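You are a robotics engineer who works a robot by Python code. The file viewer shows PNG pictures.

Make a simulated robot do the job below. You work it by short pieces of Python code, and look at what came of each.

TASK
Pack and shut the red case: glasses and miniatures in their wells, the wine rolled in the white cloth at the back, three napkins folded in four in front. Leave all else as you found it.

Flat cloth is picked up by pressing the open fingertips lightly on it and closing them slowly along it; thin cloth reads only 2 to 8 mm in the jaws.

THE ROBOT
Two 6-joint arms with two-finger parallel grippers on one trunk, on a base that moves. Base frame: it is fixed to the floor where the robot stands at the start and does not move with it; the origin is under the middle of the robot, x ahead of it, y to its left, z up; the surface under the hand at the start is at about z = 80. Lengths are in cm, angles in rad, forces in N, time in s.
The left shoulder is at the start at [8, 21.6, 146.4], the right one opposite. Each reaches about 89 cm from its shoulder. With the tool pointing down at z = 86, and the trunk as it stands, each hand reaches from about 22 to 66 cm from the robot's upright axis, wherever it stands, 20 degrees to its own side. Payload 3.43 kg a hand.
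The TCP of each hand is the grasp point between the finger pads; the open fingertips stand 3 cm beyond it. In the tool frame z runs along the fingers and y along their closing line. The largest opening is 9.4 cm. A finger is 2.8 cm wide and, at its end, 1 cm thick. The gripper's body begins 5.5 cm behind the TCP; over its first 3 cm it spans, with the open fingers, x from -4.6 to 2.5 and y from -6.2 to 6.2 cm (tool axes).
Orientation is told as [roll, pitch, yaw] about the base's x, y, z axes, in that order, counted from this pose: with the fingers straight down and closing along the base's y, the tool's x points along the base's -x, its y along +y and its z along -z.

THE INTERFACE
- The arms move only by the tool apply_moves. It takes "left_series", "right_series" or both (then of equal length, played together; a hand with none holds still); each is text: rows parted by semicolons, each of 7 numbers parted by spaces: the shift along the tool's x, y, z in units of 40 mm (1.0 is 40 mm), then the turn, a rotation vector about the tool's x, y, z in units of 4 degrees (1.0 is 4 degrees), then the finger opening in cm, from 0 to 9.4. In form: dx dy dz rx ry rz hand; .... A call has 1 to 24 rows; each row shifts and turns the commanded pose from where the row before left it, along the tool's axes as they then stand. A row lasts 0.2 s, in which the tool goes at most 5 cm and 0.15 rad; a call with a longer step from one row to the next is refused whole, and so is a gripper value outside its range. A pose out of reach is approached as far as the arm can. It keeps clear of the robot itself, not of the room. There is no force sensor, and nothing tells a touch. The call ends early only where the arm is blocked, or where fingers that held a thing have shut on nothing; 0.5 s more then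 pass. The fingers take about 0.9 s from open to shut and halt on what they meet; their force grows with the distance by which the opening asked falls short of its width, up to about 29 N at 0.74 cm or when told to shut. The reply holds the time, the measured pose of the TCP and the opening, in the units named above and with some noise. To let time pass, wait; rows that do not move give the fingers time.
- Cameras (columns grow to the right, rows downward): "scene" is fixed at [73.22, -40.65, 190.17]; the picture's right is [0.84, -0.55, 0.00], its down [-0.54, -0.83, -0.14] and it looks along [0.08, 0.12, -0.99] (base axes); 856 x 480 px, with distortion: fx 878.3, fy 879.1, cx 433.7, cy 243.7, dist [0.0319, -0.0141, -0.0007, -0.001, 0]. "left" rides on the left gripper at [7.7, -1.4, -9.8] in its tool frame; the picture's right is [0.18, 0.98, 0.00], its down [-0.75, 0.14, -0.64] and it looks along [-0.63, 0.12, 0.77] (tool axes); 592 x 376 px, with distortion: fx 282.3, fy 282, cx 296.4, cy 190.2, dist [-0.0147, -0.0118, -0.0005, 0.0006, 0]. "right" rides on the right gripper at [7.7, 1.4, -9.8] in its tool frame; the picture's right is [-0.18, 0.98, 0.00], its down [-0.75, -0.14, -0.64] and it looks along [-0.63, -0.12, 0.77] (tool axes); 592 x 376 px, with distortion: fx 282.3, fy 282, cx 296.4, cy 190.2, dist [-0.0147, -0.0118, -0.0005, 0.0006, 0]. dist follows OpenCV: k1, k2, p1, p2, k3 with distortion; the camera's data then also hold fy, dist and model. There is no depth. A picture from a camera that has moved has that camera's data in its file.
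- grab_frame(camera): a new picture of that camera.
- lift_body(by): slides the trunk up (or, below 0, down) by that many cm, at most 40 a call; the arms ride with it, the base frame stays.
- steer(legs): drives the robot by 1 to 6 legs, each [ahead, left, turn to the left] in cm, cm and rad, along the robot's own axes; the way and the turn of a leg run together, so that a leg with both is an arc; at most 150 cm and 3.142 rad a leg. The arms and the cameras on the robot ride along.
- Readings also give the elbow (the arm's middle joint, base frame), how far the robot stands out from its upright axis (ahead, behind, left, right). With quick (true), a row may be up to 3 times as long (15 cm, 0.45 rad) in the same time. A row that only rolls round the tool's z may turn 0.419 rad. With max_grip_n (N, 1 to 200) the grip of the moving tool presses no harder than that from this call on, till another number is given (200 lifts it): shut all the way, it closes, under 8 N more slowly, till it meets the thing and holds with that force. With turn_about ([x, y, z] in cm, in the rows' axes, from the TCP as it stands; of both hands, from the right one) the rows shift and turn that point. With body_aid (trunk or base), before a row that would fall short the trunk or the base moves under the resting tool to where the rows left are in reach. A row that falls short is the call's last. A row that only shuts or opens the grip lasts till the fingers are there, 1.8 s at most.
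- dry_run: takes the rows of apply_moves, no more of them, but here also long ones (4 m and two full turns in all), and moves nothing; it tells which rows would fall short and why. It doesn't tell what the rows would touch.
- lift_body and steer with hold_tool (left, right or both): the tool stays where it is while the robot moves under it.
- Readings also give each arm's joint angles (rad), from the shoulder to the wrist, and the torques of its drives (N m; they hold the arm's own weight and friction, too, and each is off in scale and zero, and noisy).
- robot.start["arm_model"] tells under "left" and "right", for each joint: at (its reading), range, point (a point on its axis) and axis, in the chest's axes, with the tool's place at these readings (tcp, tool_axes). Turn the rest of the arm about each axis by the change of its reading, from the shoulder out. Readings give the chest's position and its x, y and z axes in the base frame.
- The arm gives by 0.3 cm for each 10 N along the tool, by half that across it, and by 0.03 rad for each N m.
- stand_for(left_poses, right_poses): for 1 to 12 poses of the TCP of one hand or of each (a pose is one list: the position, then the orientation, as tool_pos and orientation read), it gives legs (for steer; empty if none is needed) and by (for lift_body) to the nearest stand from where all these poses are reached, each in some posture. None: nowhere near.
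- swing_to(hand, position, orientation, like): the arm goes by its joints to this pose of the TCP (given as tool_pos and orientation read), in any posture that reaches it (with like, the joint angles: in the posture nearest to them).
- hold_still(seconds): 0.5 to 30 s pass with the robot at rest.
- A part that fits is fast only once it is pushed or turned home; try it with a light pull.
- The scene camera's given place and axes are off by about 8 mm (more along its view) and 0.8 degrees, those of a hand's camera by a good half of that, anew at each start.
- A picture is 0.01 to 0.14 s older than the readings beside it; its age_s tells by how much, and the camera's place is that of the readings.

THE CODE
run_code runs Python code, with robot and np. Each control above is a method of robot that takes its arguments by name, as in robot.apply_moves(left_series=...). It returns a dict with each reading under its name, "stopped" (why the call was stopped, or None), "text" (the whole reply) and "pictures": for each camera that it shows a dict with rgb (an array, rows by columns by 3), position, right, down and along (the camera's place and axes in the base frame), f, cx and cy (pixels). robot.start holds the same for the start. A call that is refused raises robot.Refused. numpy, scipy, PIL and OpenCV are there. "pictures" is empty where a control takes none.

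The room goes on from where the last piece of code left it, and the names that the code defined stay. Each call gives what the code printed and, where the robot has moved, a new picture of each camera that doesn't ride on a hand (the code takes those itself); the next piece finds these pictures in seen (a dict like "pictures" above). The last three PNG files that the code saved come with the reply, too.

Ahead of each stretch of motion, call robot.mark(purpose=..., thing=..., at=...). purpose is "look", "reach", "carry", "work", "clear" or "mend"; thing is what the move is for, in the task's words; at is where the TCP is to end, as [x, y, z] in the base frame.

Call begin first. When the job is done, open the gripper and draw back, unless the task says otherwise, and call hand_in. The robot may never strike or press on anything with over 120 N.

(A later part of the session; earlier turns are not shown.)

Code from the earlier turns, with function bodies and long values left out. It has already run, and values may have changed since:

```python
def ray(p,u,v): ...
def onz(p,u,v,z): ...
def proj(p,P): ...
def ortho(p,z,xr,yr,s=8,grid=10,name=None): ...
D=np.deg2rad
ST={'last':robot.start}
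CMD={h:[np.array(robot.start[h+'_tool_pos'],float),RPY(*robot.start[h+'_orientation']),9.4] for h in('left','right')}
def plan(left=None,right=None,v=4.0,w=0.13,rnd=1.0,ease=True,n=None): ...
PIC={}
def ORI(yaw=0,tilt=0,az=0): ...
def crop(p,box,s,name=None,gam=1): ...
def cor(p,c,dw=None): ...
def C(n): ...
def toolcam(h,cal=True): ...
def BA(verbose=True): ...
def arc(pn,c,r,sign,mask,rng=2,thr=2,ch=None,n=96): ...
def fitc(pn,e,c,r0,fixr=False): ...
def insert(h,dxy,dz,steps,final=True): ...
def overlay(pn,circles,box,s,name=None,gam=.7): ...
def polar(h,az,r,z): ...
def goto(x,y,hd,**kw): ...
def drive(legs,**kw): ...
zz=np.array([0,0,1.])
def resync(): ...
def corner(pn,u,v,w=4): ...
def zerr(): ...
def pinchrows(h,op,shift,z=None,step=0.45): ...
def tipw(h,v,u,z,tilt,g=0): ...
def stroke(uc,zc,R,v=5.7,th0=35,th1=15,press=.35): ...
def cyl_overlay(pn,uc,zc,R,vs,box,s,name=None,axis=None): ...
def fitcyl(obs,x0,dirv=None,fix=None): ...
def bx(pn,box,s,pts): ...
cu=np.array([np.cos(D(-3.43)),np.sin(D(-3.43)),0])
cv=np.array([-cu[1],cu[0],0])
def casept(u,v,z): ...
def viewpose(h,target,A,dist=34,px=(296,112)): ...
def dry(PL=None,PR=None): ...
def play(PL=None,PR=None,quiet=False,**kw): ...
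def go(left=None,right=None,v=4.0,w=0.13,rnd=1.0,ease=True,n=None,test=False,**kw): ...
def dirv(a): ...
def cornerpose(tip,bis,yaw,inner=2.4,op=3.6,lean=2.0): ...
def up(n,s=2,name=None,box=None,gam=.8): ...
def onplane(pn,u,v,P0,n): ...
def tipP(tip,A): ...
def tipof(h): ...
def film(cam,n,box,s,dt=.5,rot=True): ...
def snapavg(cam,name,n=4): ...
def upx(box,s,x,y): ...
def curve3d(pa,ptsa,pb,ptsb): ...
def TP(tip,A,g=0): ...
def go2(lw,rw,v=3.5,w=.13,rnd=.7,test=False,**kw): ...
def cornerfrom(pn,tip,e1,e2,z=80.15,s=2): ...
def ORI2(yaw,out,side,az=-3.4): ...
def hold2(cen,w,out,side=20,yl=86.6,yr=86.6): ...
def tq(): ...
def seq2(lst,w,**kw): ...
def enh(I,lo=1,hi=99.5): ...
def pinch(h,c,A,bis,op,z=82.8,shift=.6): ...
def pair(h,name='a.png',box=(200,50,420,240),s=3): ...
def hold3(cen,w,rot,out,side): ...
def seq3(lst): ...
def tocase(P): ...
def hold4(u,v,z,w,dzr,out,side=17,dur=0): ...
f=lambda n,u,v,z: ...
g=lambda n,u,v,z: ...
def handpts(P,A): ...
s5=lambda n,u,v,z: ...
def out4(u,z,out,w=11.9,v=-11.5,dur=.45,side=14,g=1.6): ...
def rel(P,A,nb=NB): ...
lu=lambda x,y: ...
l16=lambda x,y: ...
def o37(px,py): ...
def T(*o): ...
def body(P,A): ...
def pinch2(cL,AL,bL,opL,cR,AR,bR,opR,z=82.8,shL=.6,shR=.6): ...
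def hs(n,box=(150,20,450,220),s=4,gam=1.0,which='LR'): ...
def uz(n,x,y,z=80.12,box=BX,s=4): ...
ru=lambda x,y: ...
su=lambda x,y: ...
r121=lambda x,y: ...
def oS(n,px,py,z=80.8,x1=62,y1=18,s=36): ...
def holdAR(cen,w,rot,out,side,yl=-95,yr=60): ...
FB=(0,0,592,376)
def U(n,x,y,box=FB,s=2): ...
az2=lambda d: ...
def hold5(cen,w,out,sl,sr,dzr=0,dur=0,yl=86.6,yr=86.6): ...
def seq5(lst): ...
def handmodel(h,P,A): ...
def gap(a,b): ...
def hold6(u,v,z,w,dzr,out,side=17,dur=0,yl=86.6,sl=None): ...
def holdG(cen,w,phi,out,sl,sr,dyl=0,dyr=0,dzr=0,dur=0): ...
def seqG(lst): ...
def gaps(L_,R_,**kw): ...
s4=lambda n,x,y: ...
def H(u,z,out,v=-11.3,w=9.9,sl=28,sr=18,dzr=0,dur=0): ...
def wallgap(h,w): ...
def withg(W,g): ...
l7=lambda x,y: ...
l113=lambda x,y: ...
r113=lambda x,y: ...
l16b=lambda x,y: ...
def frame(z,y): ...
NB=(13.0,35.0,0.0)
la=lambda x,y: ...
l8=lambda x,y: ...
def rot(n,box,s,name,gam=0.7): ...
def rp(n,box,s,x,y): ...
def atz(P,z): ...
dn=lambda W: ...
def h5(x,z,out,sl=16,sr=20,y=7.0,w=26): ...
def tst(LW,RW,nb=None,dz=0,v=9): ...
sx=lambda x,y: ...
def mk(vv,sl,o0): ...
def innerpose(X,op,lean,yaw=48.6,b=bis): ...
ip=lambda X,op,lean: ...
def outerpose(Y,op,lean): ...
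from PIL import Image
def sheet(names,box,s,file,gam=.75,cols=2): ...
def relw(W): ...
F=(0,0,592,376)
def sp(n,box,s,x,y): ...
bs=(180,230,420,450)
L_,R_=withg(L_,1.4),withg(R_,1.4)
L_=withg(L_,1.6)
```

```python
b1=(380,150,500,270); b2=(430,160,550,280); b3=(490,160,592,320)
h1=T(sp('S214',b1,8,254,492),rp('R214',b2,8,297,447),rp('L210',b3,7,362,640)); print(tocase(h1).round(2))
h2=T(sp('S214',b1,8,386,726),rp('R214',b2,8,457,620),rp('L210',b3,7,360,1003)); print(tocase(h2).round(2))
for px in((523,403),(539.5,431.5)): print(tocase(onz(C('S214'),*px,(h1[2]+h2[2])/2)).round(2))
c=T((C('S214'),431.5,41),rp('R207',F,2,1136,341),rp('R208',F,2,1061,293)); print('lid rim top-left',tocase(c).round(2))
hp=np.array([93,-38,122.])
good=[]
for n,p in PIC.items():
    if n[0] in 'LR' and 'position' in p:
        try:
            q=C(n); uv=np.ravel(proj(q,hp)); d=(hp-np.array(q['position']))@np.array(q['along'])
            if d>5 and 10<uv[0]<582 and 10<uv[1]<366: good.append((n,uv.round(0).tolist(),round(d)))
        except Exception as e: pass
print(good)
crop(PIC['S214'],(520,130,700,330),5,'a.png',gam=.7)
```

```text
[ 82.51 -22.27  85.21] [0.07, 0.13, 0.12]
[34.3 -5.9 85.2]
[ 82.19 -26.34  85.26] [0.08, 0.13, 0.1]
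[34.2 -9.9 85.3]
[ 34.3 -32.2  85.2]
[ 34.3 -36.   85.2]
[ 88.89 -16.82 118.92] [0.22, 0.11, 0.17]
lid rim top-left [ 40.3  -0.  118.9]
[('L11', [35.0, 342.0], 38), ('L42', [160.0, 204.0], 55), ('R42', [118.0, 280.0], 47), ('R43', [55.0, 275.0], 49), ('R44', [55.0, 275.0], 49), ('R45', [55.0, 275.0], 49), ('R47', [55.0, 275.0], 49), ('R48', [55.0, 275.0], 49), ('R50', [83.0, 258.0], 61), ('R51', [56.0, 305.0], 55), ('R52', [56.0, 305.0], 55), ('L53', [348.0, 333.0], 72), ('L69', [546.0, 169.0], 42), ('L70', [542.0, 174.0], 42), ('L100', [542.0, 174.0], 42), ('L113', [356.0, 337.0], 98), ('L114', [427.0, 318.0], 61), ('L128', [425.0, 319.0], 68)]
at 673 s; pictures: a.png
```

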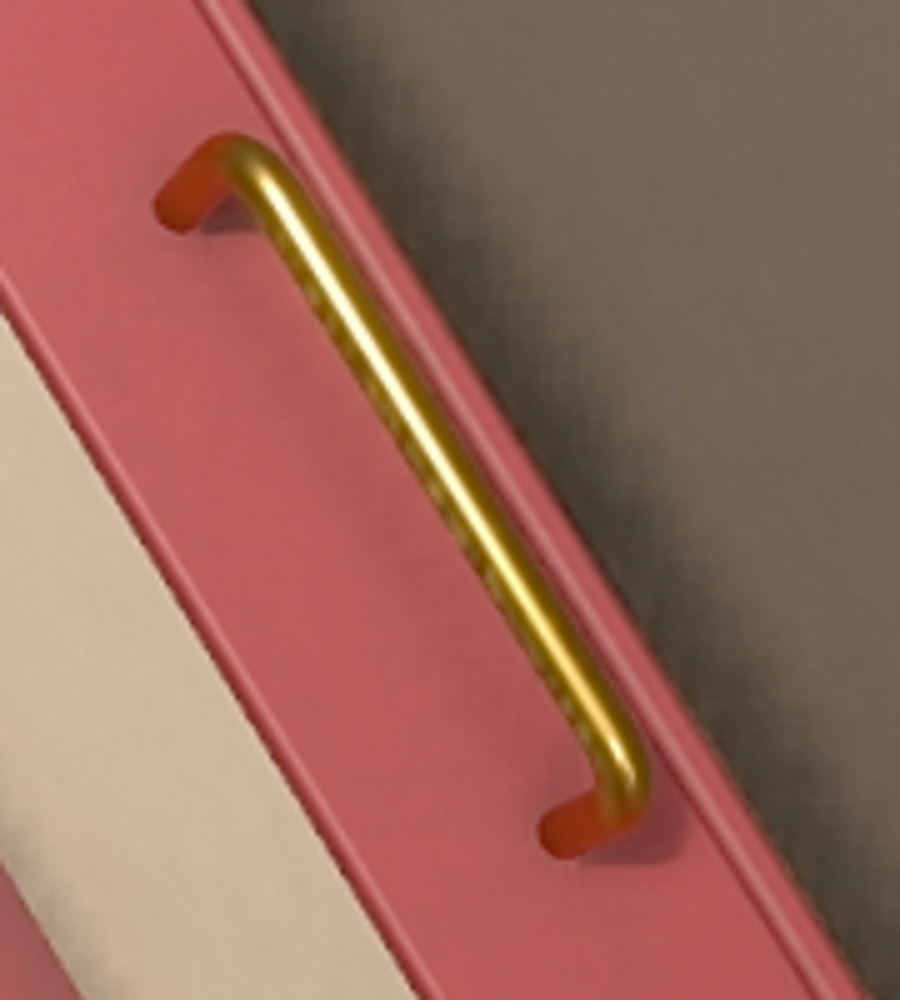

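```python
HU,HZ=34.3,85.22; TH0=100.1
def lidpt(r,h,v,th):
    t=D(th); return casept(HU-r*np.cos(t)+h*np.sin(t),v,HZ+r*np.sin(t)+h*np.cos(t))
def tolid(P,th=TH0):
    u,v,z=tocase(P); t=D(th); du,dz=u-HU,z-HZ
    return np.array([-du*np.cos(t)+dz*np.sin(t),du*np.sin(t)+dz*np.cos(t),v])
def onr(obs,r):
    o,d=ray(*obs); a=tolid(o); b=tolid(o+d); return a+(b-a)*(r-a[0])/(b[0]-a[0])
bh=(520,130,700,330)
print('legs',onr(sp('S214',bh,5,180,207),34.25).round(2),onr(sp('S214',bh,5,565,833),34.25).round(2))
for r in(36.5,37,37.5,38,38.5): print('bar',r,onr(sp('S214',bh,5,285,222),r).round(2),onr(sp('S214',bh,5,590,700),r).round(2))
print('top edge',onr((C('S214'),495,12),34.25).round(2),onr((C('S214'),761,441),34.25).round(2))
ims=[]
for n,cx,cy in(('R43',55,275),('R42',118,280),('L69',540,169),('L11',55,330)):
    ims.append(np.array(crop(PIC[n],(cx-50,cy-45,cx+50,cy+45),7,gam=.7)))
Image.fromarray(np.vstack([np.hstack(ims[:2]),np.hstack(ims[2:])])).save('a.png')
```

```text
legs [ 34.25  -0.08 -17.84] [ 34.25  -0.08 -24.9 ]
bar 36.5 [ 36.5    6.37 -17.94] [ 36.5    6.37 -24.9 ]
bar 37 [ 37.     6.11 -18.  ] [ 37.     6.11 -24.9 ]
bar 37.5 [ 37.5    5.86 -18.05] [ 37.5    5.86 -24.9 ]
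bar 38 [ 38.     5.61 -18.1 ] [ 38.     5.61 -24.9 ]
bar 38.5 [ 38.5    5.36 -18.16] [ 38.5    5.36 -24.9 ]
top edge [34.25  7.5  -3.31] [ 34.25   7.5  -39.3 ]
at 673 s; pictures: a.png
```

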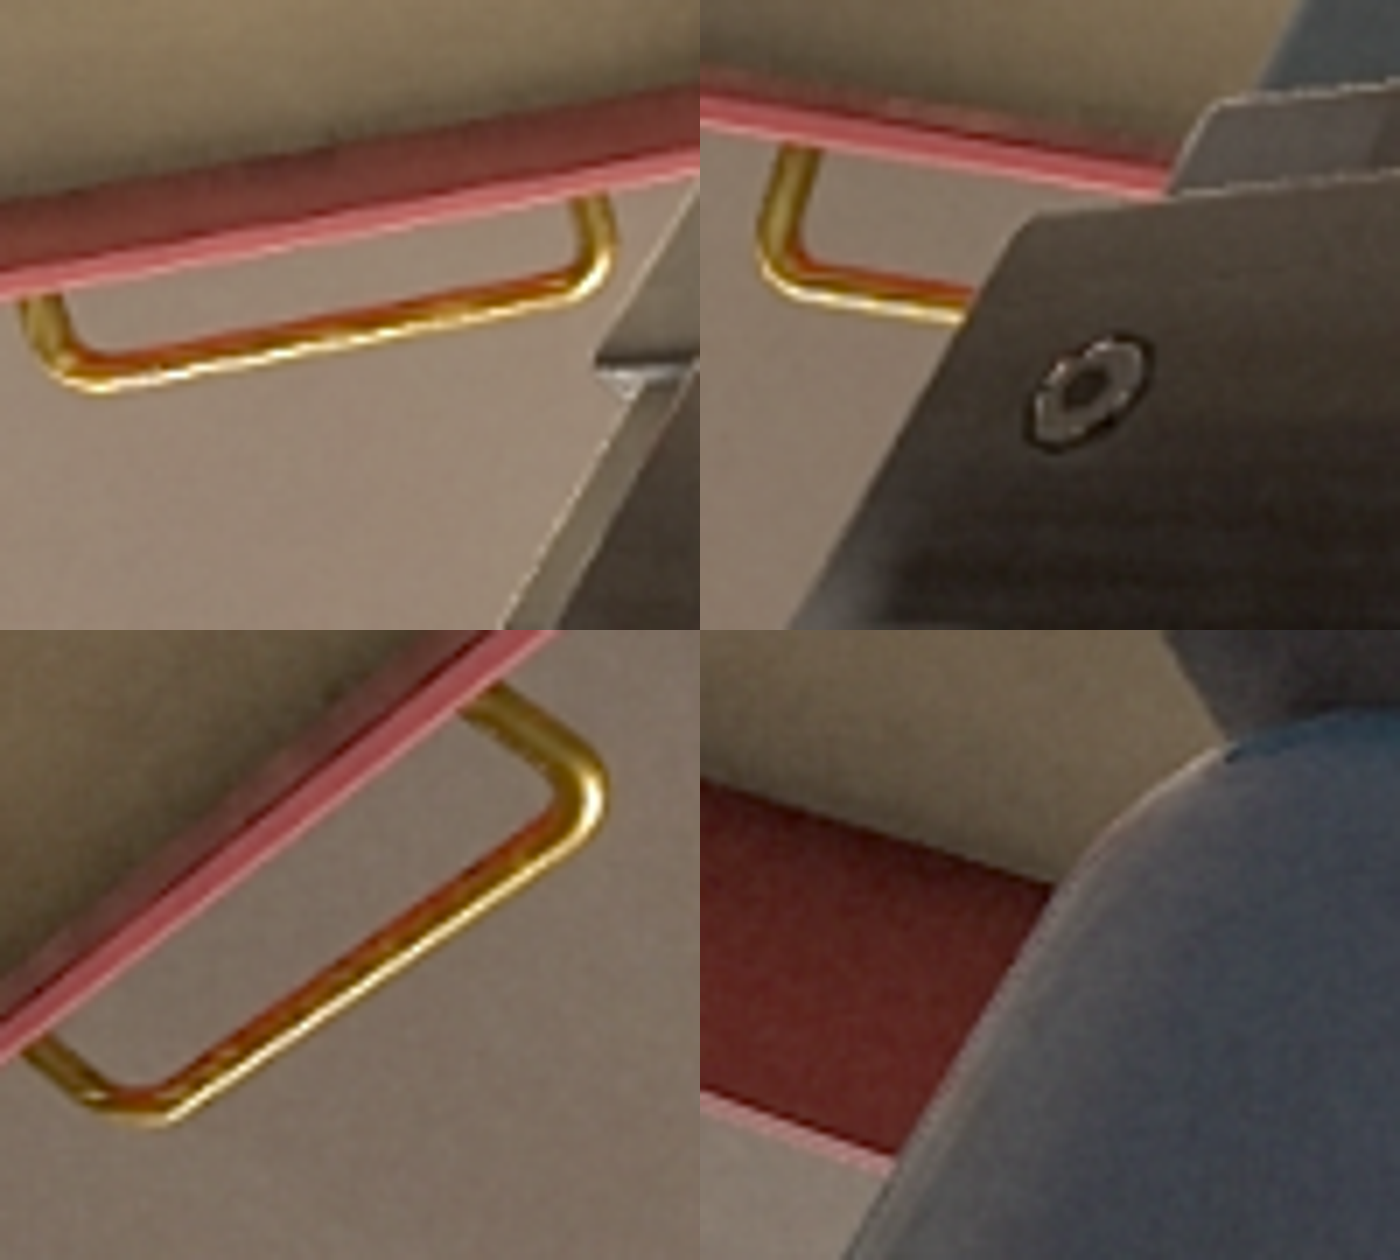

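```python
FLp=casept(0,0,0)
def tocase_(P):
    d=np.array(P,float)-FLp; return np.array([d@cu,d@cv,P[2]])
def tolid(P,th=TH0):
    u,v,z=tocase_(P); t=D(th); du,dz=u-HU,z-HZ
    return np.array([-du*np.cos(t)+dz*np.sin(t),du*np.sin(t)+dz*np.cos(t),v])
print('legs',onr(sp('S214',bh,5,180,207),34.25).round(2),onr(sp('S214',bh,5,565,833),34.25).round(2))
for r in(36.5,37,37.5,38,38.5): print('bar',r,onr(sp('S214',bh,5,285,222),r).round(2),onr(sp('S214',bh,5,590,700),r).round(2))
print('top edge',onr((C('S214'),495,12),34.25).round(2),onr((C('S214'),761,441),34.25).round(2))
def onh(obs,h):
    o,d=ray(*obs); a=tolid(o); b=tolid(o+d); return a+(b-a)*(h-a[1])/(b[1]-a[1])
for h in(3.5,4,4.5):
    print(h,'R43',onh(sp('R43',(5,230),7,150,366),h).round(2),onh(sp('R43',(5,230),7,520,294),h).round(2),'R42',onh(sp('R42',(68,235),7,200,297),h).round(2),'L69',onh(sp('L69',(490,124),7,220,436),h).round(2),onh(sp('L69',(490,124),7,520,228),h).round(2))
```

```text
legs [ 34.25   3.57 -15.  ] [ 34.25   3.55 -27.05]
bar 36.5 [ 36.5    3.99 -16.36] [ 36.5    4.11 -25.4 ]
bar 37 [ 37.     3.75 -16.42] [ 37.     3.87 -25.39]
bar 37.5 [ 37.5    3.52 -16.49] [ 37.5    3.64 -25.39]
bar 38 [ 38.     3.28 -16.55] [ 38.     3.4  -25.39]
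bar 38.5 [ 38.5    3.05 -16.62] [ 38.5    3.16 -25.38]
top edge [34.25  6.52 -0.32] [ 34.25   6.38 -41.95]
3.5 R43 [ 38.04   3.5  -24.82] [ 37.99   3.5  -16.68] R42 [ 37.99   3.5  -23.86] L69 [ 37.9    3.5  -24.74] [ 37.88   3.5  -17.24]
4 R43 [ 38.22   4.   -25.09] [ 38.17   4.   -16.89] R42 [ 38.07   4.   -24.08] L69 [ 38.     4.   -25.06] [ 37.98   4.   -17.48]
4.5 R43 [ 38.4    4.5  -25.37] [ 38.35   4.5  -17.09] R42 [ 38.16   4.5  -24.3 ] L69 [ 38.11   4.5  -25.38] [ 38.09   4.5  -17.72]
at 673 s; pictures: none, as the robot has not moved
```

```python
RB,HB,VB=37.85,3.45,-21.0
def lidpose(th,al,be=0,g=0,s=1.8,back=0,v=None,r=None):
    a,b=D(al),D(be); d=np.cos(a)*cu-np.sin(a)*zz; y=-(np.sin(a)*cu+np.cos(a)*zz); z=np.cos(b)*d+np.sin(b)*cv
    A=np.column_stack([np.cross(y,z),y,z]); X=lidpt(RB if r is None else r,HB,VB if v is None else v,th)
    return (X+z*(s-3-back),A,g)
print(CMD['right'][1].round(2)); print(lidpose(100.1,60)[1].round(2), lidpt(RB,HB,VB,100.1).round(1),lidpt(RB,HB,VB,0).round(1))
```

```text
[[-0.   -0.96  0.28]
 [-0.98  0.06  0.19]
 [-0.2  -0.28 -0.94]]
[[-0.06 -0.86  0.5 ]
 [-1.    0.05 -0.03]
 [ 0.   -0.5  -0.87]] [ 91.6 -38.  121.9] [ 43.8 -35.1  88.7]
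at 673 s; pictures: none, as the robot has not moved
```

```python
def arc(a0,a1,b0,b1,n=10,g=0,v=None):
    return [lidpose(th,a0+(a1-a0)*k/n,b0+(b1-b0)*k/n,g,v=v) for k,th in enumerate(np.linspace(TH0,0,n+1))]
for a0,a1,b0,b1 in((60,35,0,0),(50,35,0,0),(45,40,0,0),(55,35,-12,-12),(50,40,-15,-15),(45,45,-15,-20)):
    W=[lidpose(TH0,a0,b0,2.6,back=5)]+arc(a0,a1,b0,b1)
    print((a0,a1,b0,b1),dry(None,W)[:420])
```

```text
(60, 35, 0, 0) right hand would fall short: row 9, 10, 11, 12 (row 9: the arm would meet the robot's body; short by 3.3 cm and 0.017 rad; no clear posture reaches the last pose from here; it does with the base 10.0 cm ahead and 0.0 to the left; it does with the tool turned by [0.297, -0.017, 0.436] rad about the base axes; with body_aid the robot looks for a place from which the rows are in reach)
(50, 35, 0, 0) right hand would fall short: row 9, 10, 11, 12 (row 9: the arm would meet the robot's body; short by 4.6 cm and 0.017 rad; no clear posture reaches the last pose from here; it does with the base 10.0 cm ahead and 0.0 to the left; it does with the tool turned by [0.297, -0.017, 0.436] rad about the base axes; with body_aid the robot looks for a place from which the rows are in reach)
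(45, 40, 0, 0) right hand would fall short: row 9, 10, 11, 12 (row 9: the arm would meet the robot's body; short by 4.0 cm and 0.0 rad; no clear posture reaches the last pose from here; it does with the base 10.0 cm ahead and 0.0 to the left; it does with the tool turned by [0.332, -0.017, 0.401] rad about the base axes; with body_aid the robot looks for a place from which the rows are in reach)
(55, 35, -12, -12) right hand would fall short: row 9, 10, 11, 12 (row 9: the arm would meet the robot's body; short by 4.0 cm and 0.017 rad; no clear posture reaches the last pose from here; it does with the base 10.0 cm ahead and 0.0 to the left; it does with the tool turned by [-0.297, 0.017, -0.436] rad about the base axes; with body_aid the robot looks for a place from which the rows are in reach)
(50, 40, -15, -15) right hand would fall short: row 9, 10, 11, 12 (row 9: the arm would meet the robot's body; short by 2.9 cm and 0.0 rad; no clear posture reaches the last pose from here; it does with the base 10.0 cm ahead and 0.0 to the left; it does with the tool turned by [-0.332, 0.017, -0.401] rad about the base axes; with body_aid the robot looks for a place from which the rows are in reach)
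(45, 45, -15, -20) right hand would fall short: row 9, 10, 11, 12 (row 9: the arm would meet the robot's body; short by 1.2 cm and 0.0 rad; no clear posture reaches the last pose from here; it does with the base 10.0 cm ahead and 0.0 to the left; it does with the tool turned by [-0.192, 0.017, -0.192] rad about the base axes; with body_aid the robot looks for a place from which the rows are in reach)
at 673 s; pictures: scene
```

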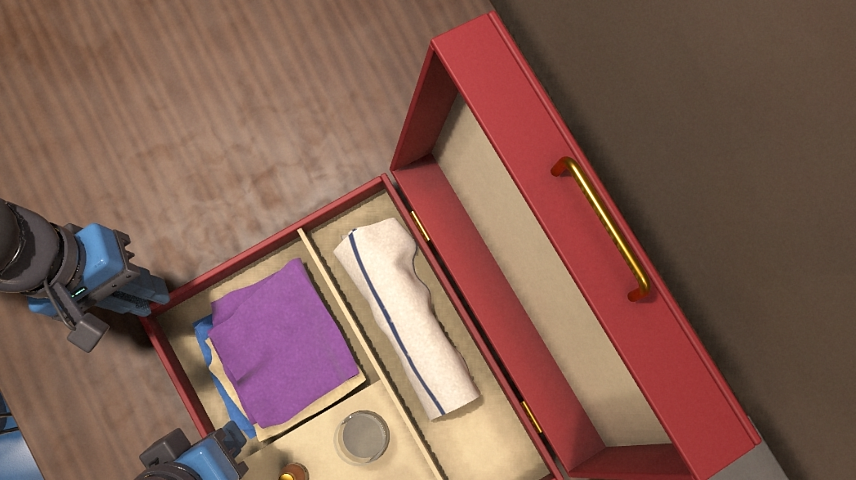

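```python
for a0,a1,b0,b1 in((55,45,-25,-25),(55,45,-30,-30),(55,50,-20,-20),(55,55,-20,-20),(55,45,15,15),(55,45,25,25),(55,55,0,0),(55,55,10,10),(55,55,20,20),(60,60,0,0),(55,40,-30,-30)):
    W=[lidpose(TH0,a0,b0,2.6,back=5)]+arc(a0,a1,b0,b1)+[lidpose(0,a1,b1,2.6,back=4)]
    print((a0,a1,b0,b1),dry(None,W)[:150])
print(robot.start['arm_model']['right'])
```

```text
(55, 45, -25, -25) right hand would fall short: row 10, 11, 12, 13 (row 10: the arm would meet the robot's body; short by 2.5 cm and 0.0 rad; no clear posture reaches th
(55, 45, -30, -30) right hand would fall short: row 11, 12 (row 11: the arm would meet the robot's body; short by 0.6 cm and 0.0 rad; another posture of the arm reaches 
(55, 50, -20, -20) right hand would fall short: row 10, 11, 12, 13 (row 10: the arm would meet the robot's body; short by 4.4 cm and 0.0 rad; no clear posture reaches th
(55, 55, -20, -20) right hand would fall short: row 10, 11, 12, 13 (row 10: the arm would meet the robot's body; short by 2.6 cm and 0.0 rad; no clear posture reaches th
(55, 45, 15, 15) right hand would fall short: row 10, 11, 12, 13 (row 10: the arm would meet the robot's body; short by 4.3 cm and 0.017 rad; no clear posture reaches 
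(55, 45, 25, 25) right hand would fall short: row 11, 12, 13 (row 11: the arm would meet the robot's body; short by 4.2 cm and 0.017 rad; the last pose is in reach wit
(55, 55, 0, 0) right hand would fall short: row 10, 11, 12, 13 (row 10: the arm would meet the robot's body; short by 5.2 cm and 0.0 rad; no clear posture reaches th
(55, 55, 10, 10) right hand would fall short: row 10, 11, 12, 13 (row 10: the arm would meet the robot's body; short by 2.9 cm and 0.0 rad; no clear posture reaches th
(55, 55, 20, 20) right hand would fall short: row 11, 12, 13 (row 11: the arm would meet the robot's body; short by 4.4 cm and 0.0 rad; the last pose is in reach with 
(60, 60, 0, 0) right hand would fall short: row 10, 11, 12, 13 (row 10: the arm would meet the robot's body; short by 2.9 cm and 0.0 rad; no clear posture reaches th
(55, 40, -30, -30) right hand would fall short: row 11, 12, 13 (row 11: the arm would meet the robot's body; short by 3.5 cm and 0.017 rad; another posture of the arm re
{'at': [0.62692, 0.1117, 0.0, 1.88513, -0.0014, -1.99596, -0.62919], 'range': [[-1.8675, 1.8675], [-1.15192, 2.16421], [0.0, 0.0], [0.03491, 2.56563], [-2.86234, 2.86234], [-2.00713, 2.00713], [-3.00197, 3.00197]], 'point': [[7.96, -21.55, 10.21], [7.96, -21.55, 0.03], [8.95, -22.26, -10.78], [14.22, -26.08, -35.58], [22.95, -32.4, -34.75], [38.87, -43.94, -25.82], [38.88, -43.95, -32.82]], 'axis': [[0.0003, -0.0001, -1.0], [-0.5867, -0.8098, -0.0001], [0.0, 0.0, 0.0], [-0.5867, -0.8098, -0.0001], [0.7373, -0.5342, 0.4135], [-0.5871, -0.8095, 0.0012], [0.0002, -0.0017, -1.0]], 'slides': [False, False, False, False, False, False, False], 'tcp': [38.88, -43.97, -46.32], 'tool_axes': [[-1.0, -0.0016, -0.0002], [-0.0016, 1.0, -0.0017], [0.0002, -0.0017, -1.0]]}
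at 673 s; pictures: scene
```

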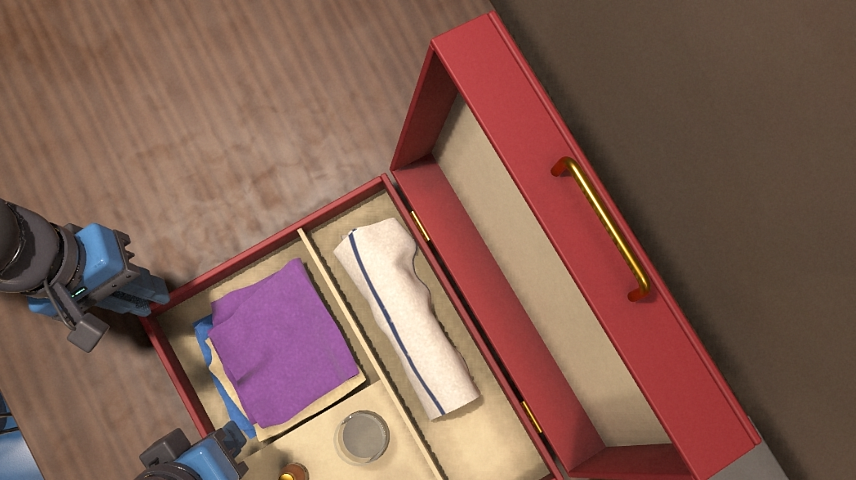

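```python
print(NB,[k for k in ST])
def trybase(nb_,a0,a1,b0=0,b1=0):
    W=[lidpose(TH0,a0,b0,2.6,back=5)]+arc(a0,a1,b0,b1)+[lidpose(0,a1,b1,2.6,back=5)]
    W=[(*rel(P,A,nb_),g) for P,A,g in W]
    return dry(None,W)[:130]
for nb_ in((12.77,2.95,-15),(12.77,2.95,-20),(12,-4,-10),(12,-8,-10),(10,-8,-3.4),(10,-12,-3.4),(8,-12,-3.4),(12,-14,-3.4),(11,-6,-14)):
    print(nb_,trybase(nb_,55,38))
print({k:v for k,v in ST['last'].items() if 'stand' in k or 'out' in k})
```

```text
(13.0, 35.0, 0.0) ['last']
(12.77, 2.95, -15) right hand would fall short: row 10, 11, 12, 13 (row 10: the arm would meet the robot's body; short by 1.1 cm and 0.0 rad; no clea
(12.77, 2.95, -20) right hand would fall short: row 2, 12, 13 (row 2: the arm is stretched; short by 1.0 cm and 0.0 rad; no clear posture reaches the
(12, -4, -10) right hand would fall short: row 11, 12, 13 (row 11: the arm would meet the robot's body; short by 6.0 cm and 0.035 rad; no clear 
(12, -8, -10) right hand would fall short: row 13 (row 13: the arm would meet the robot's body; short by 0.5 cm and 0.0 rad; no clear posture re
(10, -8, -3.4) right hand would fall short: row 11, 12, 13 (row 11: the arm would meet the robot's body; short by 1.5 cm and 0.0 rad; no clear po
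(10, -12, -3.4) every row is in reach
(8, -12, -3.4) every row is in reach
(12, -14, -3.4) right hand would fall short: row 9, 10, 11, 12, 13 (row 9: the arm would meet the other arm; short by 6.1 cm and 0.035 rad; anothe
(11, -6, -14) right hand would fall short: row 4, 5, 6, 7, 8, 9, 10, 11, 12, 13 (row 4: the arm would meet the other arm; short by 1.0 cm and 0.
{"left joints allow a turn about the tool's z of": [5.236, -0.524], "right joints allow a turn about the tool's z of": [5.061, -0.873], 'stands out': [44.0, 38.0, 34.0, 48.0]}
at 673 s; pictures: scene
```

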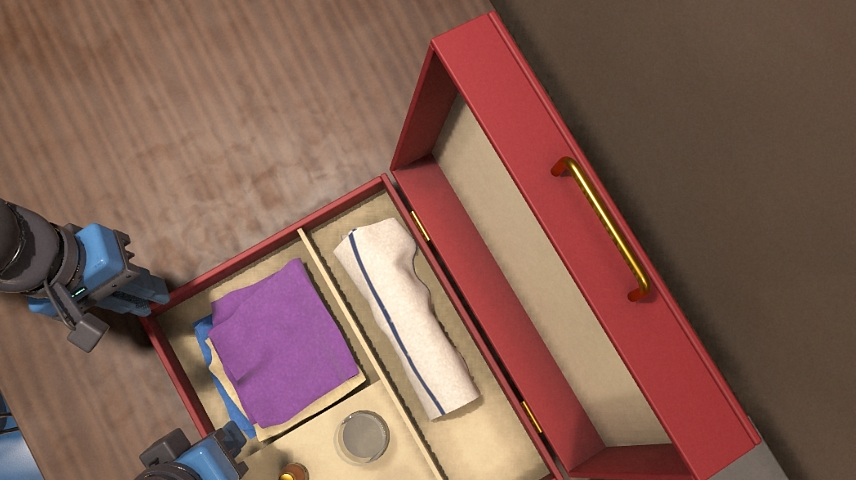

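```python
def sees(pt,m=30):
    out=[]
    for n,p in PIC.items():
        if n[0] in 'LR' and 'position' in p:
            q=C(n); uv=np.ravel(proj(q,pt)); v_=pt-np.array(q['position']); d=v_@np.array(q['along'])
            if d>5 and d/np.linalg.norm(v_)>.6 and m<uv[0]<592-m and m<uv[1]<230: out.append((n,uv.round(0).astype(int).tolist(),np.round(q['position']).astype(int).tolist()))
    return out
g=sees(np.array([15,-42,5.])); print(len(g)); print(g[:60])
```

```text
36
[('L17', [147, 171], [68, 29, 96]), ('L18', [156, 173], [65, 30, 96]), ('L21', [164, 182], [44, 39, 106]), ('L22', [163, 182], [45, 39, 106]), ('L23', [163, 182], [44, 39, 106]), ('L24', [163, 182], [44, 39, 106]), ('L25', [163, 182], [44, 39, 106]), ('L26', [163, 182], [44, 39, 106]), ('L31', [163, 182], [45, 39, 106]), ('L36', [209, 221], [42, 51, 116]), ('L46', [487, 130], [64, 5, 140]), ('L54', [166, 172], [42, 36, 100]), ('L55', [177, 178], [39, 41, 103]), ('L64', [252, 171], [74, -2, 99]), ('Lpa', [249, 180], [74, -2, 93]), ('Lpb', [269, 88], [78, 0, 91]), ('L67', [323, 74], [80, -2, 94]), ('L113', [101, 134], [51, 67, 120]), ('L114', [60, 63], [55, 24, 120]), ('L116', [175, 124], [53, 31, 104]), ('L117', [167, 149], [51, 31, 100]), ('L128', [65, 106], [52, 32, 119]), ('L131', [51, 167], [70, 32, 97]), ('L150', [492, 97], [69, -23, 110]), ('L151', [553, 86], [50, -24, 99]), ('L152', [488, 35], [49, -20, 111]), ('L179', [490, 96], [69, -23, 111]), ('L181', [508, 113], [37, -20, 123]), ('L182', [527, 116], [47, -21, 122]), ('L183', [507, 99], [64, -23, 115]), ('L207', [492, 114], [37, -22, 120]), ('L208', [528, 117], [47, -22, 120]), ('L209', [506, 104], [65, -24, 113]), ('L210', [533, 97], [57, -23, 102]), ('L211', [552, 89], [53, -23, 99]), ('L212', [552, 89], [53, -23, 99])]
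at 673 s; pictures: none, as the robot has not moved
```

```python
import cv2
ims=[]
for n in('L181','L207'):
    im=(255*(PIC[n]['rgb']/255.)**.7).astype(np.uint8); im=cv2.resize(im,None,fx=2,fy=2,interpolation=cv2.INTER_CUBIC); q=C(n)
    for a in np.linspace(0,2*np.pi,72):
        for z,col in((0,(255,0,0)),(25,(0,255,0))):
            pt=np.array([8.5+36*np.cos(a),-12+36*np.sin(a),z]); v_=pt-np.array(q['position'])
            if v_@np.array(q['along'])/np.linalg.norm(v_)>.55:
                uv=np.ravel(proj(q,pt)); cv2.circle(im,(int(2*uv[0]),int(2*uv[1])),3,col,-1)
    ims.append(im[::-1,::-1][:,:700])
Image.fromarray(np.hstack(ims)).save('a.png')
```

```text
at 673 s; pictures: a.png
```

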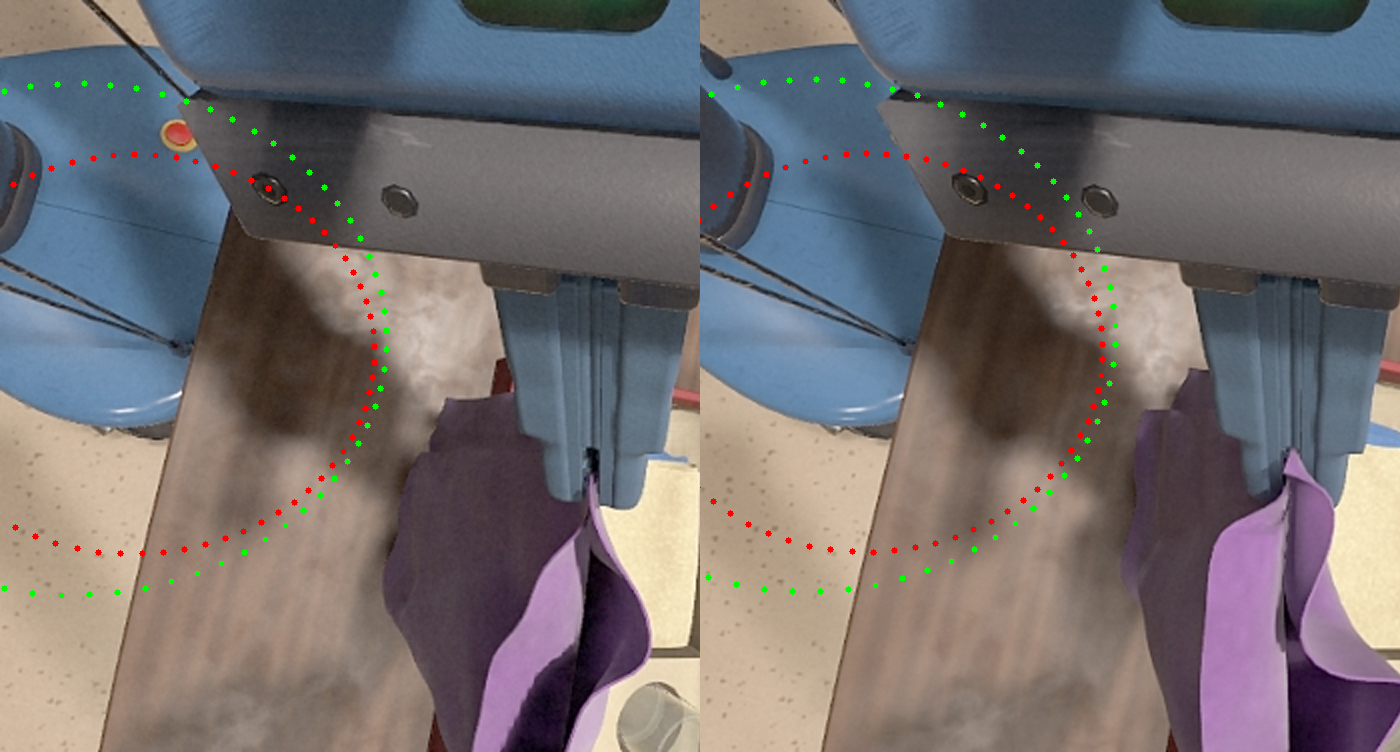

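```python
robot.mark(purpose='reach',thing='lid of the red case',at=list(lidpose(TH0,55,0,2.6)[0].round(1)))
goto(8.8,-12.5,-3.4); resync()
A0=55
pre=lidpose(TH0,A0,0,2.6,back=4.5)
midR=(casept(22,-25,118),lidpose(TH0,60,0)[1],2.6)
restL=(np.array([46,8,101.]),ORI(45,12,0),2.6)
go(left=[(CMD['left'][0]+[0,8,3],CMD['left'][1],2.0),restL],right=[midR,pre],v=4.2,test=True)
PL,PR=plan([(CMD['left'][0]+[0,8,3],CMD['left'][1],2.0),restL],[midR,pre],4.2)
def lidgap(h,w,th):
    pts=np.array([tolid(p,th) for p in handmodel(h,w[0],w[1])]+[tolid(w[0]+w[1]@np.array([x,y,3]),th) for x in(-1.4,1.4) for y in(-w[2]/2-1,w[2]/2+1)])
    q=np.stack([np.maximum(0,np.maximum(-pts[:,0],pts[:,0]-34.25)),np.maximum(0,np.maximum(-pts[:,1],pts[:,1]-6.5)),np.maximum(0,np.maximum(-42-pts[:,2],pts[:,2]))],1)
    return round(float(np.linalg.norm(q,axis=1).min()),1)
print([lidgap('right',w,TH0) for w in PR],lidgap('right',lidpose(TH0,A0,0,2.6),TH0)); print([gap(a,b) for a,b in zip(PL,PR)])
```

```text
left [ 48.16 -31.68  97.66] [-16.5  17.1  81. ] g 1.56 err [-0.08 -0.49  0.  ] 0.0 q [-0.862, 0.176, 0.0, 1.634, 0.009, -1.398, 2.381]
right [ 46.82 -50.1   97.72] [-16.3 -11.4  89.6] g 1.4 err [-0.08 -0.49  0.  ] 0.0 q [0.583, -0.091, 0.0, 1.963, 0.33, -1.742, -2.101]
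t 675.8 base [8.81, -12.52, -0.056] chest [8.83, -12.91, 147.58] stopped None
14 rows: every row is in reach
[31.1, 29.0, 26.6, 24.2, 21.8, 19.4, 17.0, 14.5, 11.5, 8.3, 5.2, 4.1, 3.3, 3.9] 0.7
[7.3, 8.6, 10.2, 12.6, 15.5, 18.6, 22.3, 26.1, 30.7, 35.3, 39.5, 43.6, 47.6, 49.5]
at 676 s; pictures: scene
```

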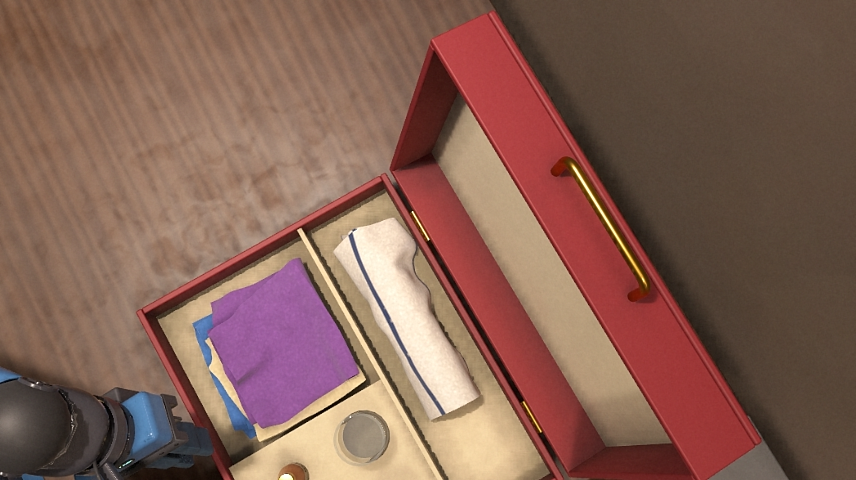

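```python
snapavg('right','R215',3); snapavg('left','L215',3)
rot('R215',F,2,'a.png',gam=.8); rot('L215',F,2,'b.png',gam=.8)
```

```text
at 676 s; pictures: a.png, b.png
```

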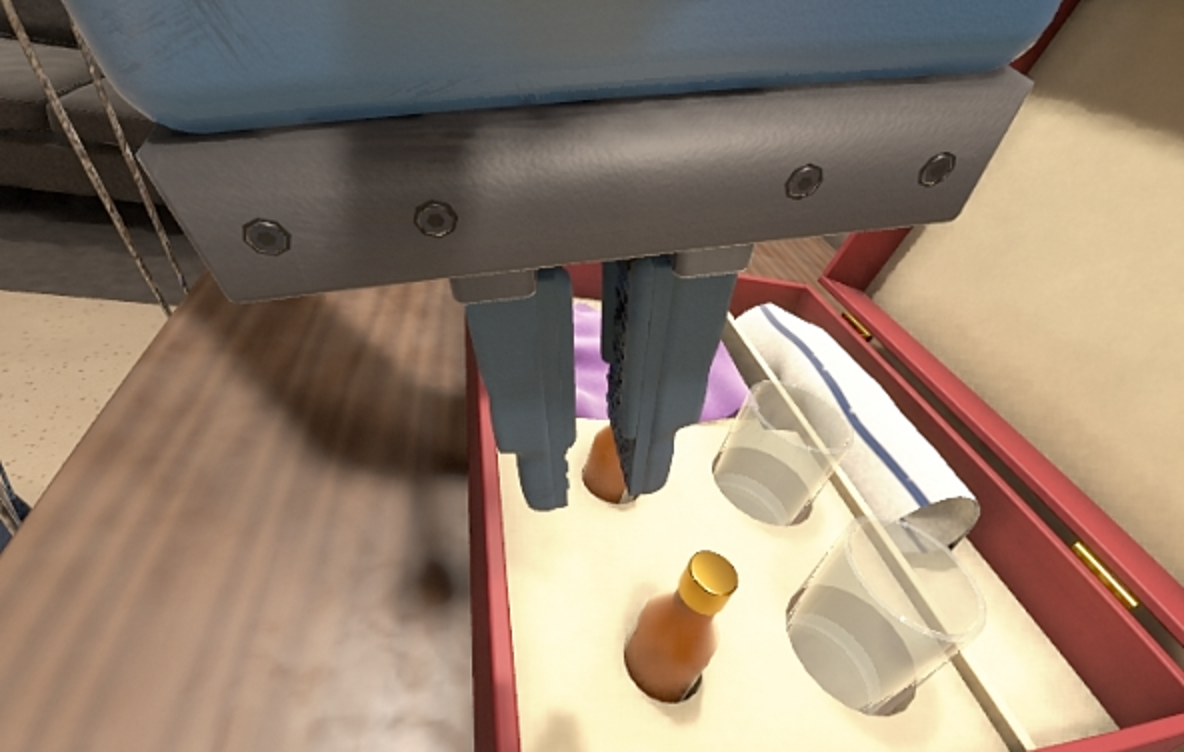

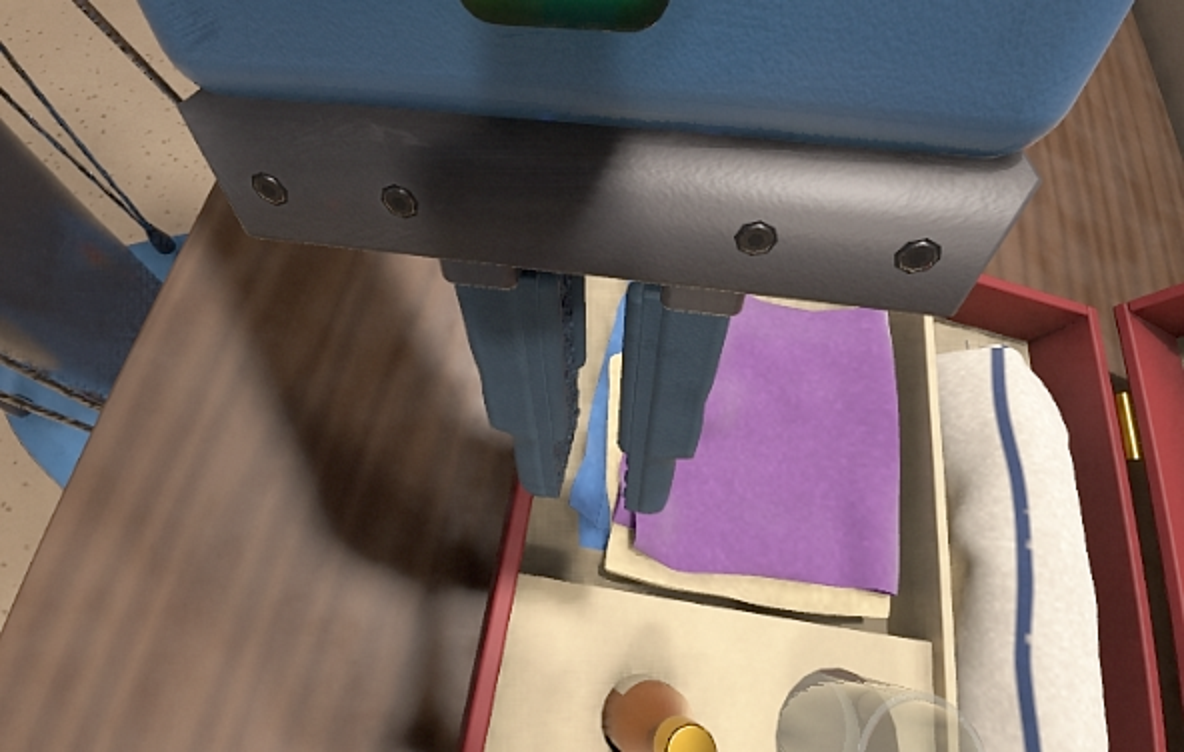

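```python
midR=(casept(22,-25,122),lidpose(TH0,58,0)[1],2.4)
pre=lidpose(TH0,A0,0,2.4,back=4.5)
go(left=[(CMD['left'][0]+[0,8,3],CMD['left'][1],2.0),restL],right=[midR,pre],v=4.0)
snapavg('right','R216',3); snapavg('scene','S216',2)
im=cv2.resize((255*(PIC['R216']['rgb']/255.)**.7).astype(np.uint8),None,fx=2,fy=2,interpolation=cv2.INTER_CUBIC)
for v in np.arange(-26,-15.9,1):
    uv=np.ravel(proj(C('R216'),lidpt(RB,HB,v,TH0))); cv2.circle(im,(int(2*uv[0]+1),int(2*uv[1]+1)),2,(0,255,255),-1)
Image.fromarray(im[::-1,::-1]).save('a.png')
```

```text
left [ 46.02   8.15 100.97] [-8.4 -8.3 45.6] g 2.56 err [ 0.02  0.15 -0.03] 0.003 q [0.052, -0.291, 0.0, 2.272, -0.002, -1.775, 0.792]
right [ 88.45 -37.59 126.56] [-34.9   0.2  86.7] g 2.4 err [0.09 0.2  0.01] 0.005 q [-0.024, 0.974, 0.0, 1.136, -0.016, -1.503, -1.552]
t 679.7 base [8.81, -12.49, -0.056] chest [8.88, -12.72, 147.58] stopped None
at 680 s; pictures: scene, a.png
```

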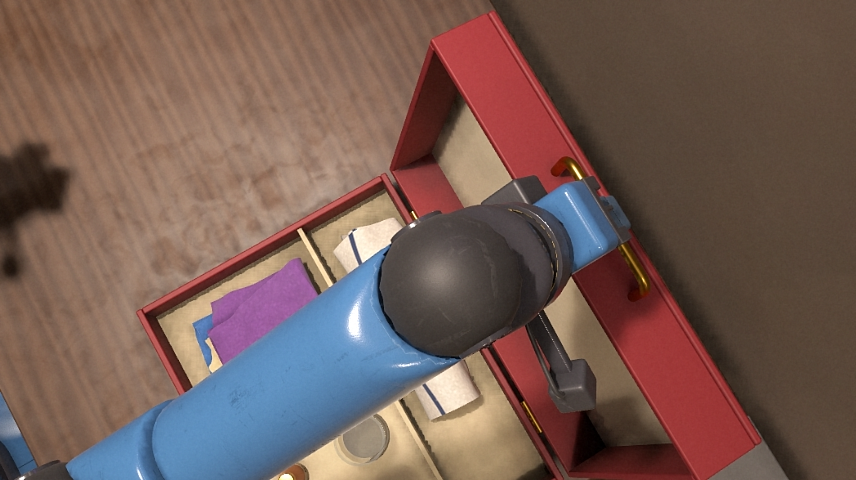

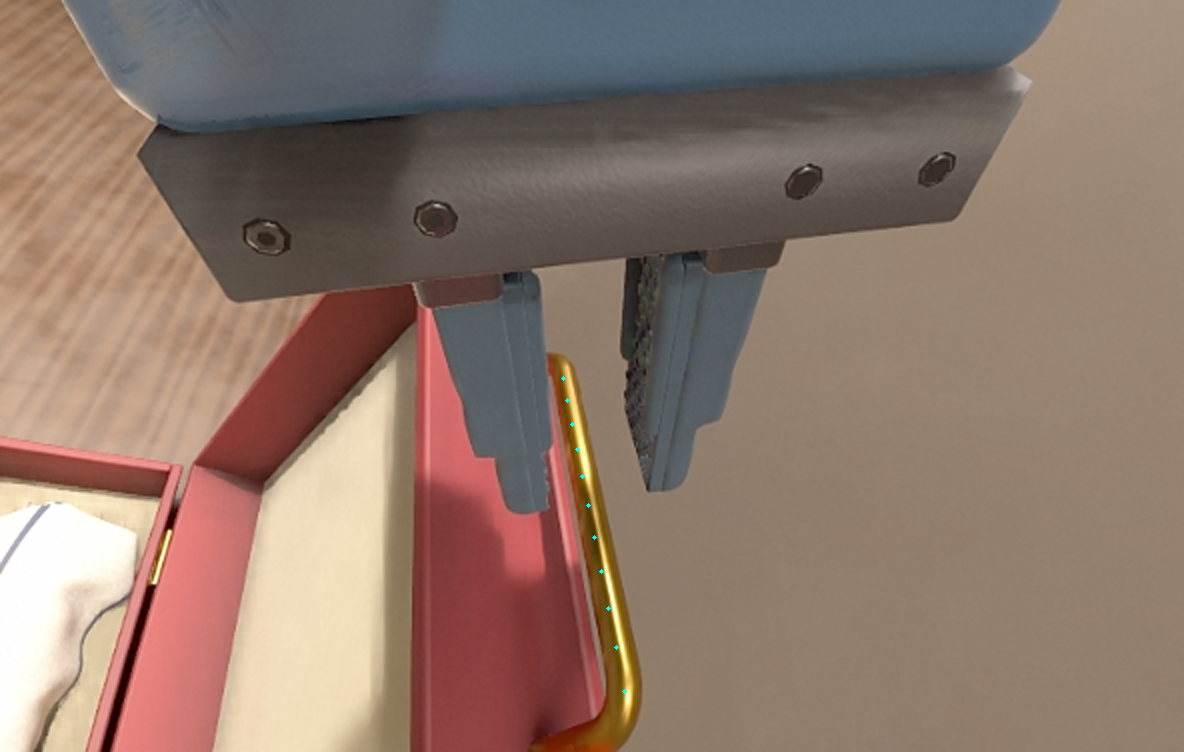

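```python
RB,HB=37.92,3.53
gp=lidpose(TH0,A0,0,2.0,s=1.7)
go(right=[gp],v=2.0,quiet=True)
play(None,[(gp[0],gp[1],0)],max_grip_n=14)
snapavg('right','R217',2); rot('R217',F,2,'a.png')
W=arc(A0,36,0,0,n=25); print(dry(None,W[2::2]+[W[-1]])[:200]); print([lidgap('right',(w[0],w[1],.8),th) for w,th in zip(W,np.linspace(TH0,0,26))])
```

```text
left [ 46.     8.14 100.98] [-8.4 -8.3 45.6] g 2.56 err [ 0.    0.14 -0.02] 0.003 q [0.052, -0.291, 0.0, 2.272, 0.0, -1.775, 0.792]
right [ 90.85 -37.77 122.86] [-34.9  -0.2  86.4] g 0.88 err [-0.12  0.18 -0.14] 0.005 q [-0.021, 1.012, 0.0, 0.934, -0.012, -1.335, -1.545]
t 682.3 base [8.81, -12.49, -0.056] chest [8.85, -12.73, 147.58] stopped None
every row is in reach
[1.4, 1.4, 1.4, 1.4, 1.4, 1.4, 1.4, 1.5, 1.5, 1.6, 1.6, 1.7, 1.7, 1.8, 1.9, 1.8, 1.7, 1.7, 1.6, 1.5, 1.5, 1.5, 1.4, 1.4, 1.4, 1.4]
at 682 s; pictures: scene, a.png
```

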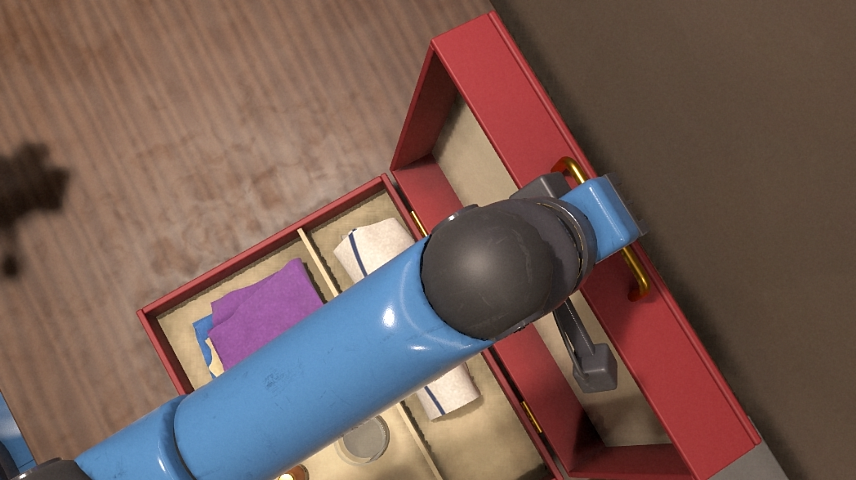

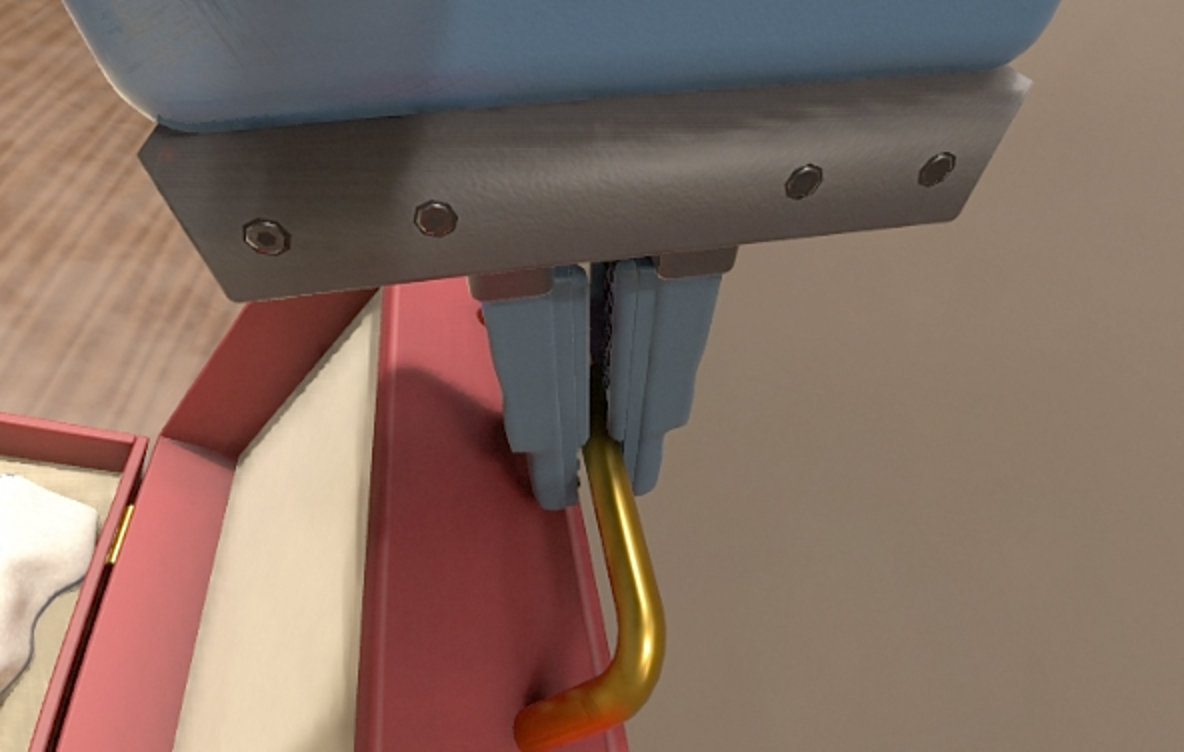

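```python
def al(th): return 36+(A0-36)*th/TH0
vel=np.minimum(1,np.minimum(np.arange(1,25)/5,np.arange(24,0,-1)/5)); s_=np.cumsum(vel)/vel.sum()
ths=TH0+(7-TH0)*s_
PR=[lidpose(th,al(th),0,0,s=1.7) for th in ths]
t=dry(None,PR); print(t); assert 'fall short' not in t
robot.mark(purpose='work',thing='lid of the red case',at=list(lidpose(0,36,s=1.7)[0].round(1)))
play(None,PR)
snapavg('right','R218',2); rot('R218',F,2,'a.png')
```

```text
every row is in reach
left [ 46.04   8.12 100.96] [-8.4 -8.2 45.6] g 2.56 err [ 0.04  0.12 -0.04] 0.005 q [0.052, -0.291, 0.0, 2.272, 0.0, -1.775, 0.792]
right [ 43.53 -35.06  94.02] [-52.4   0.2  86.8] g 0.88 err [ 0.1   0.04 -0.11] 0.008 q [-0.112, -0.641, 0.0, 2.018, -0.194, -0.473, -1.335]
t 687.6 base [8.82, -12.49, -0.056] chest [8.91, -12.75, 147.58] stopped None
at 688 s; pictures: scene, a.png
```

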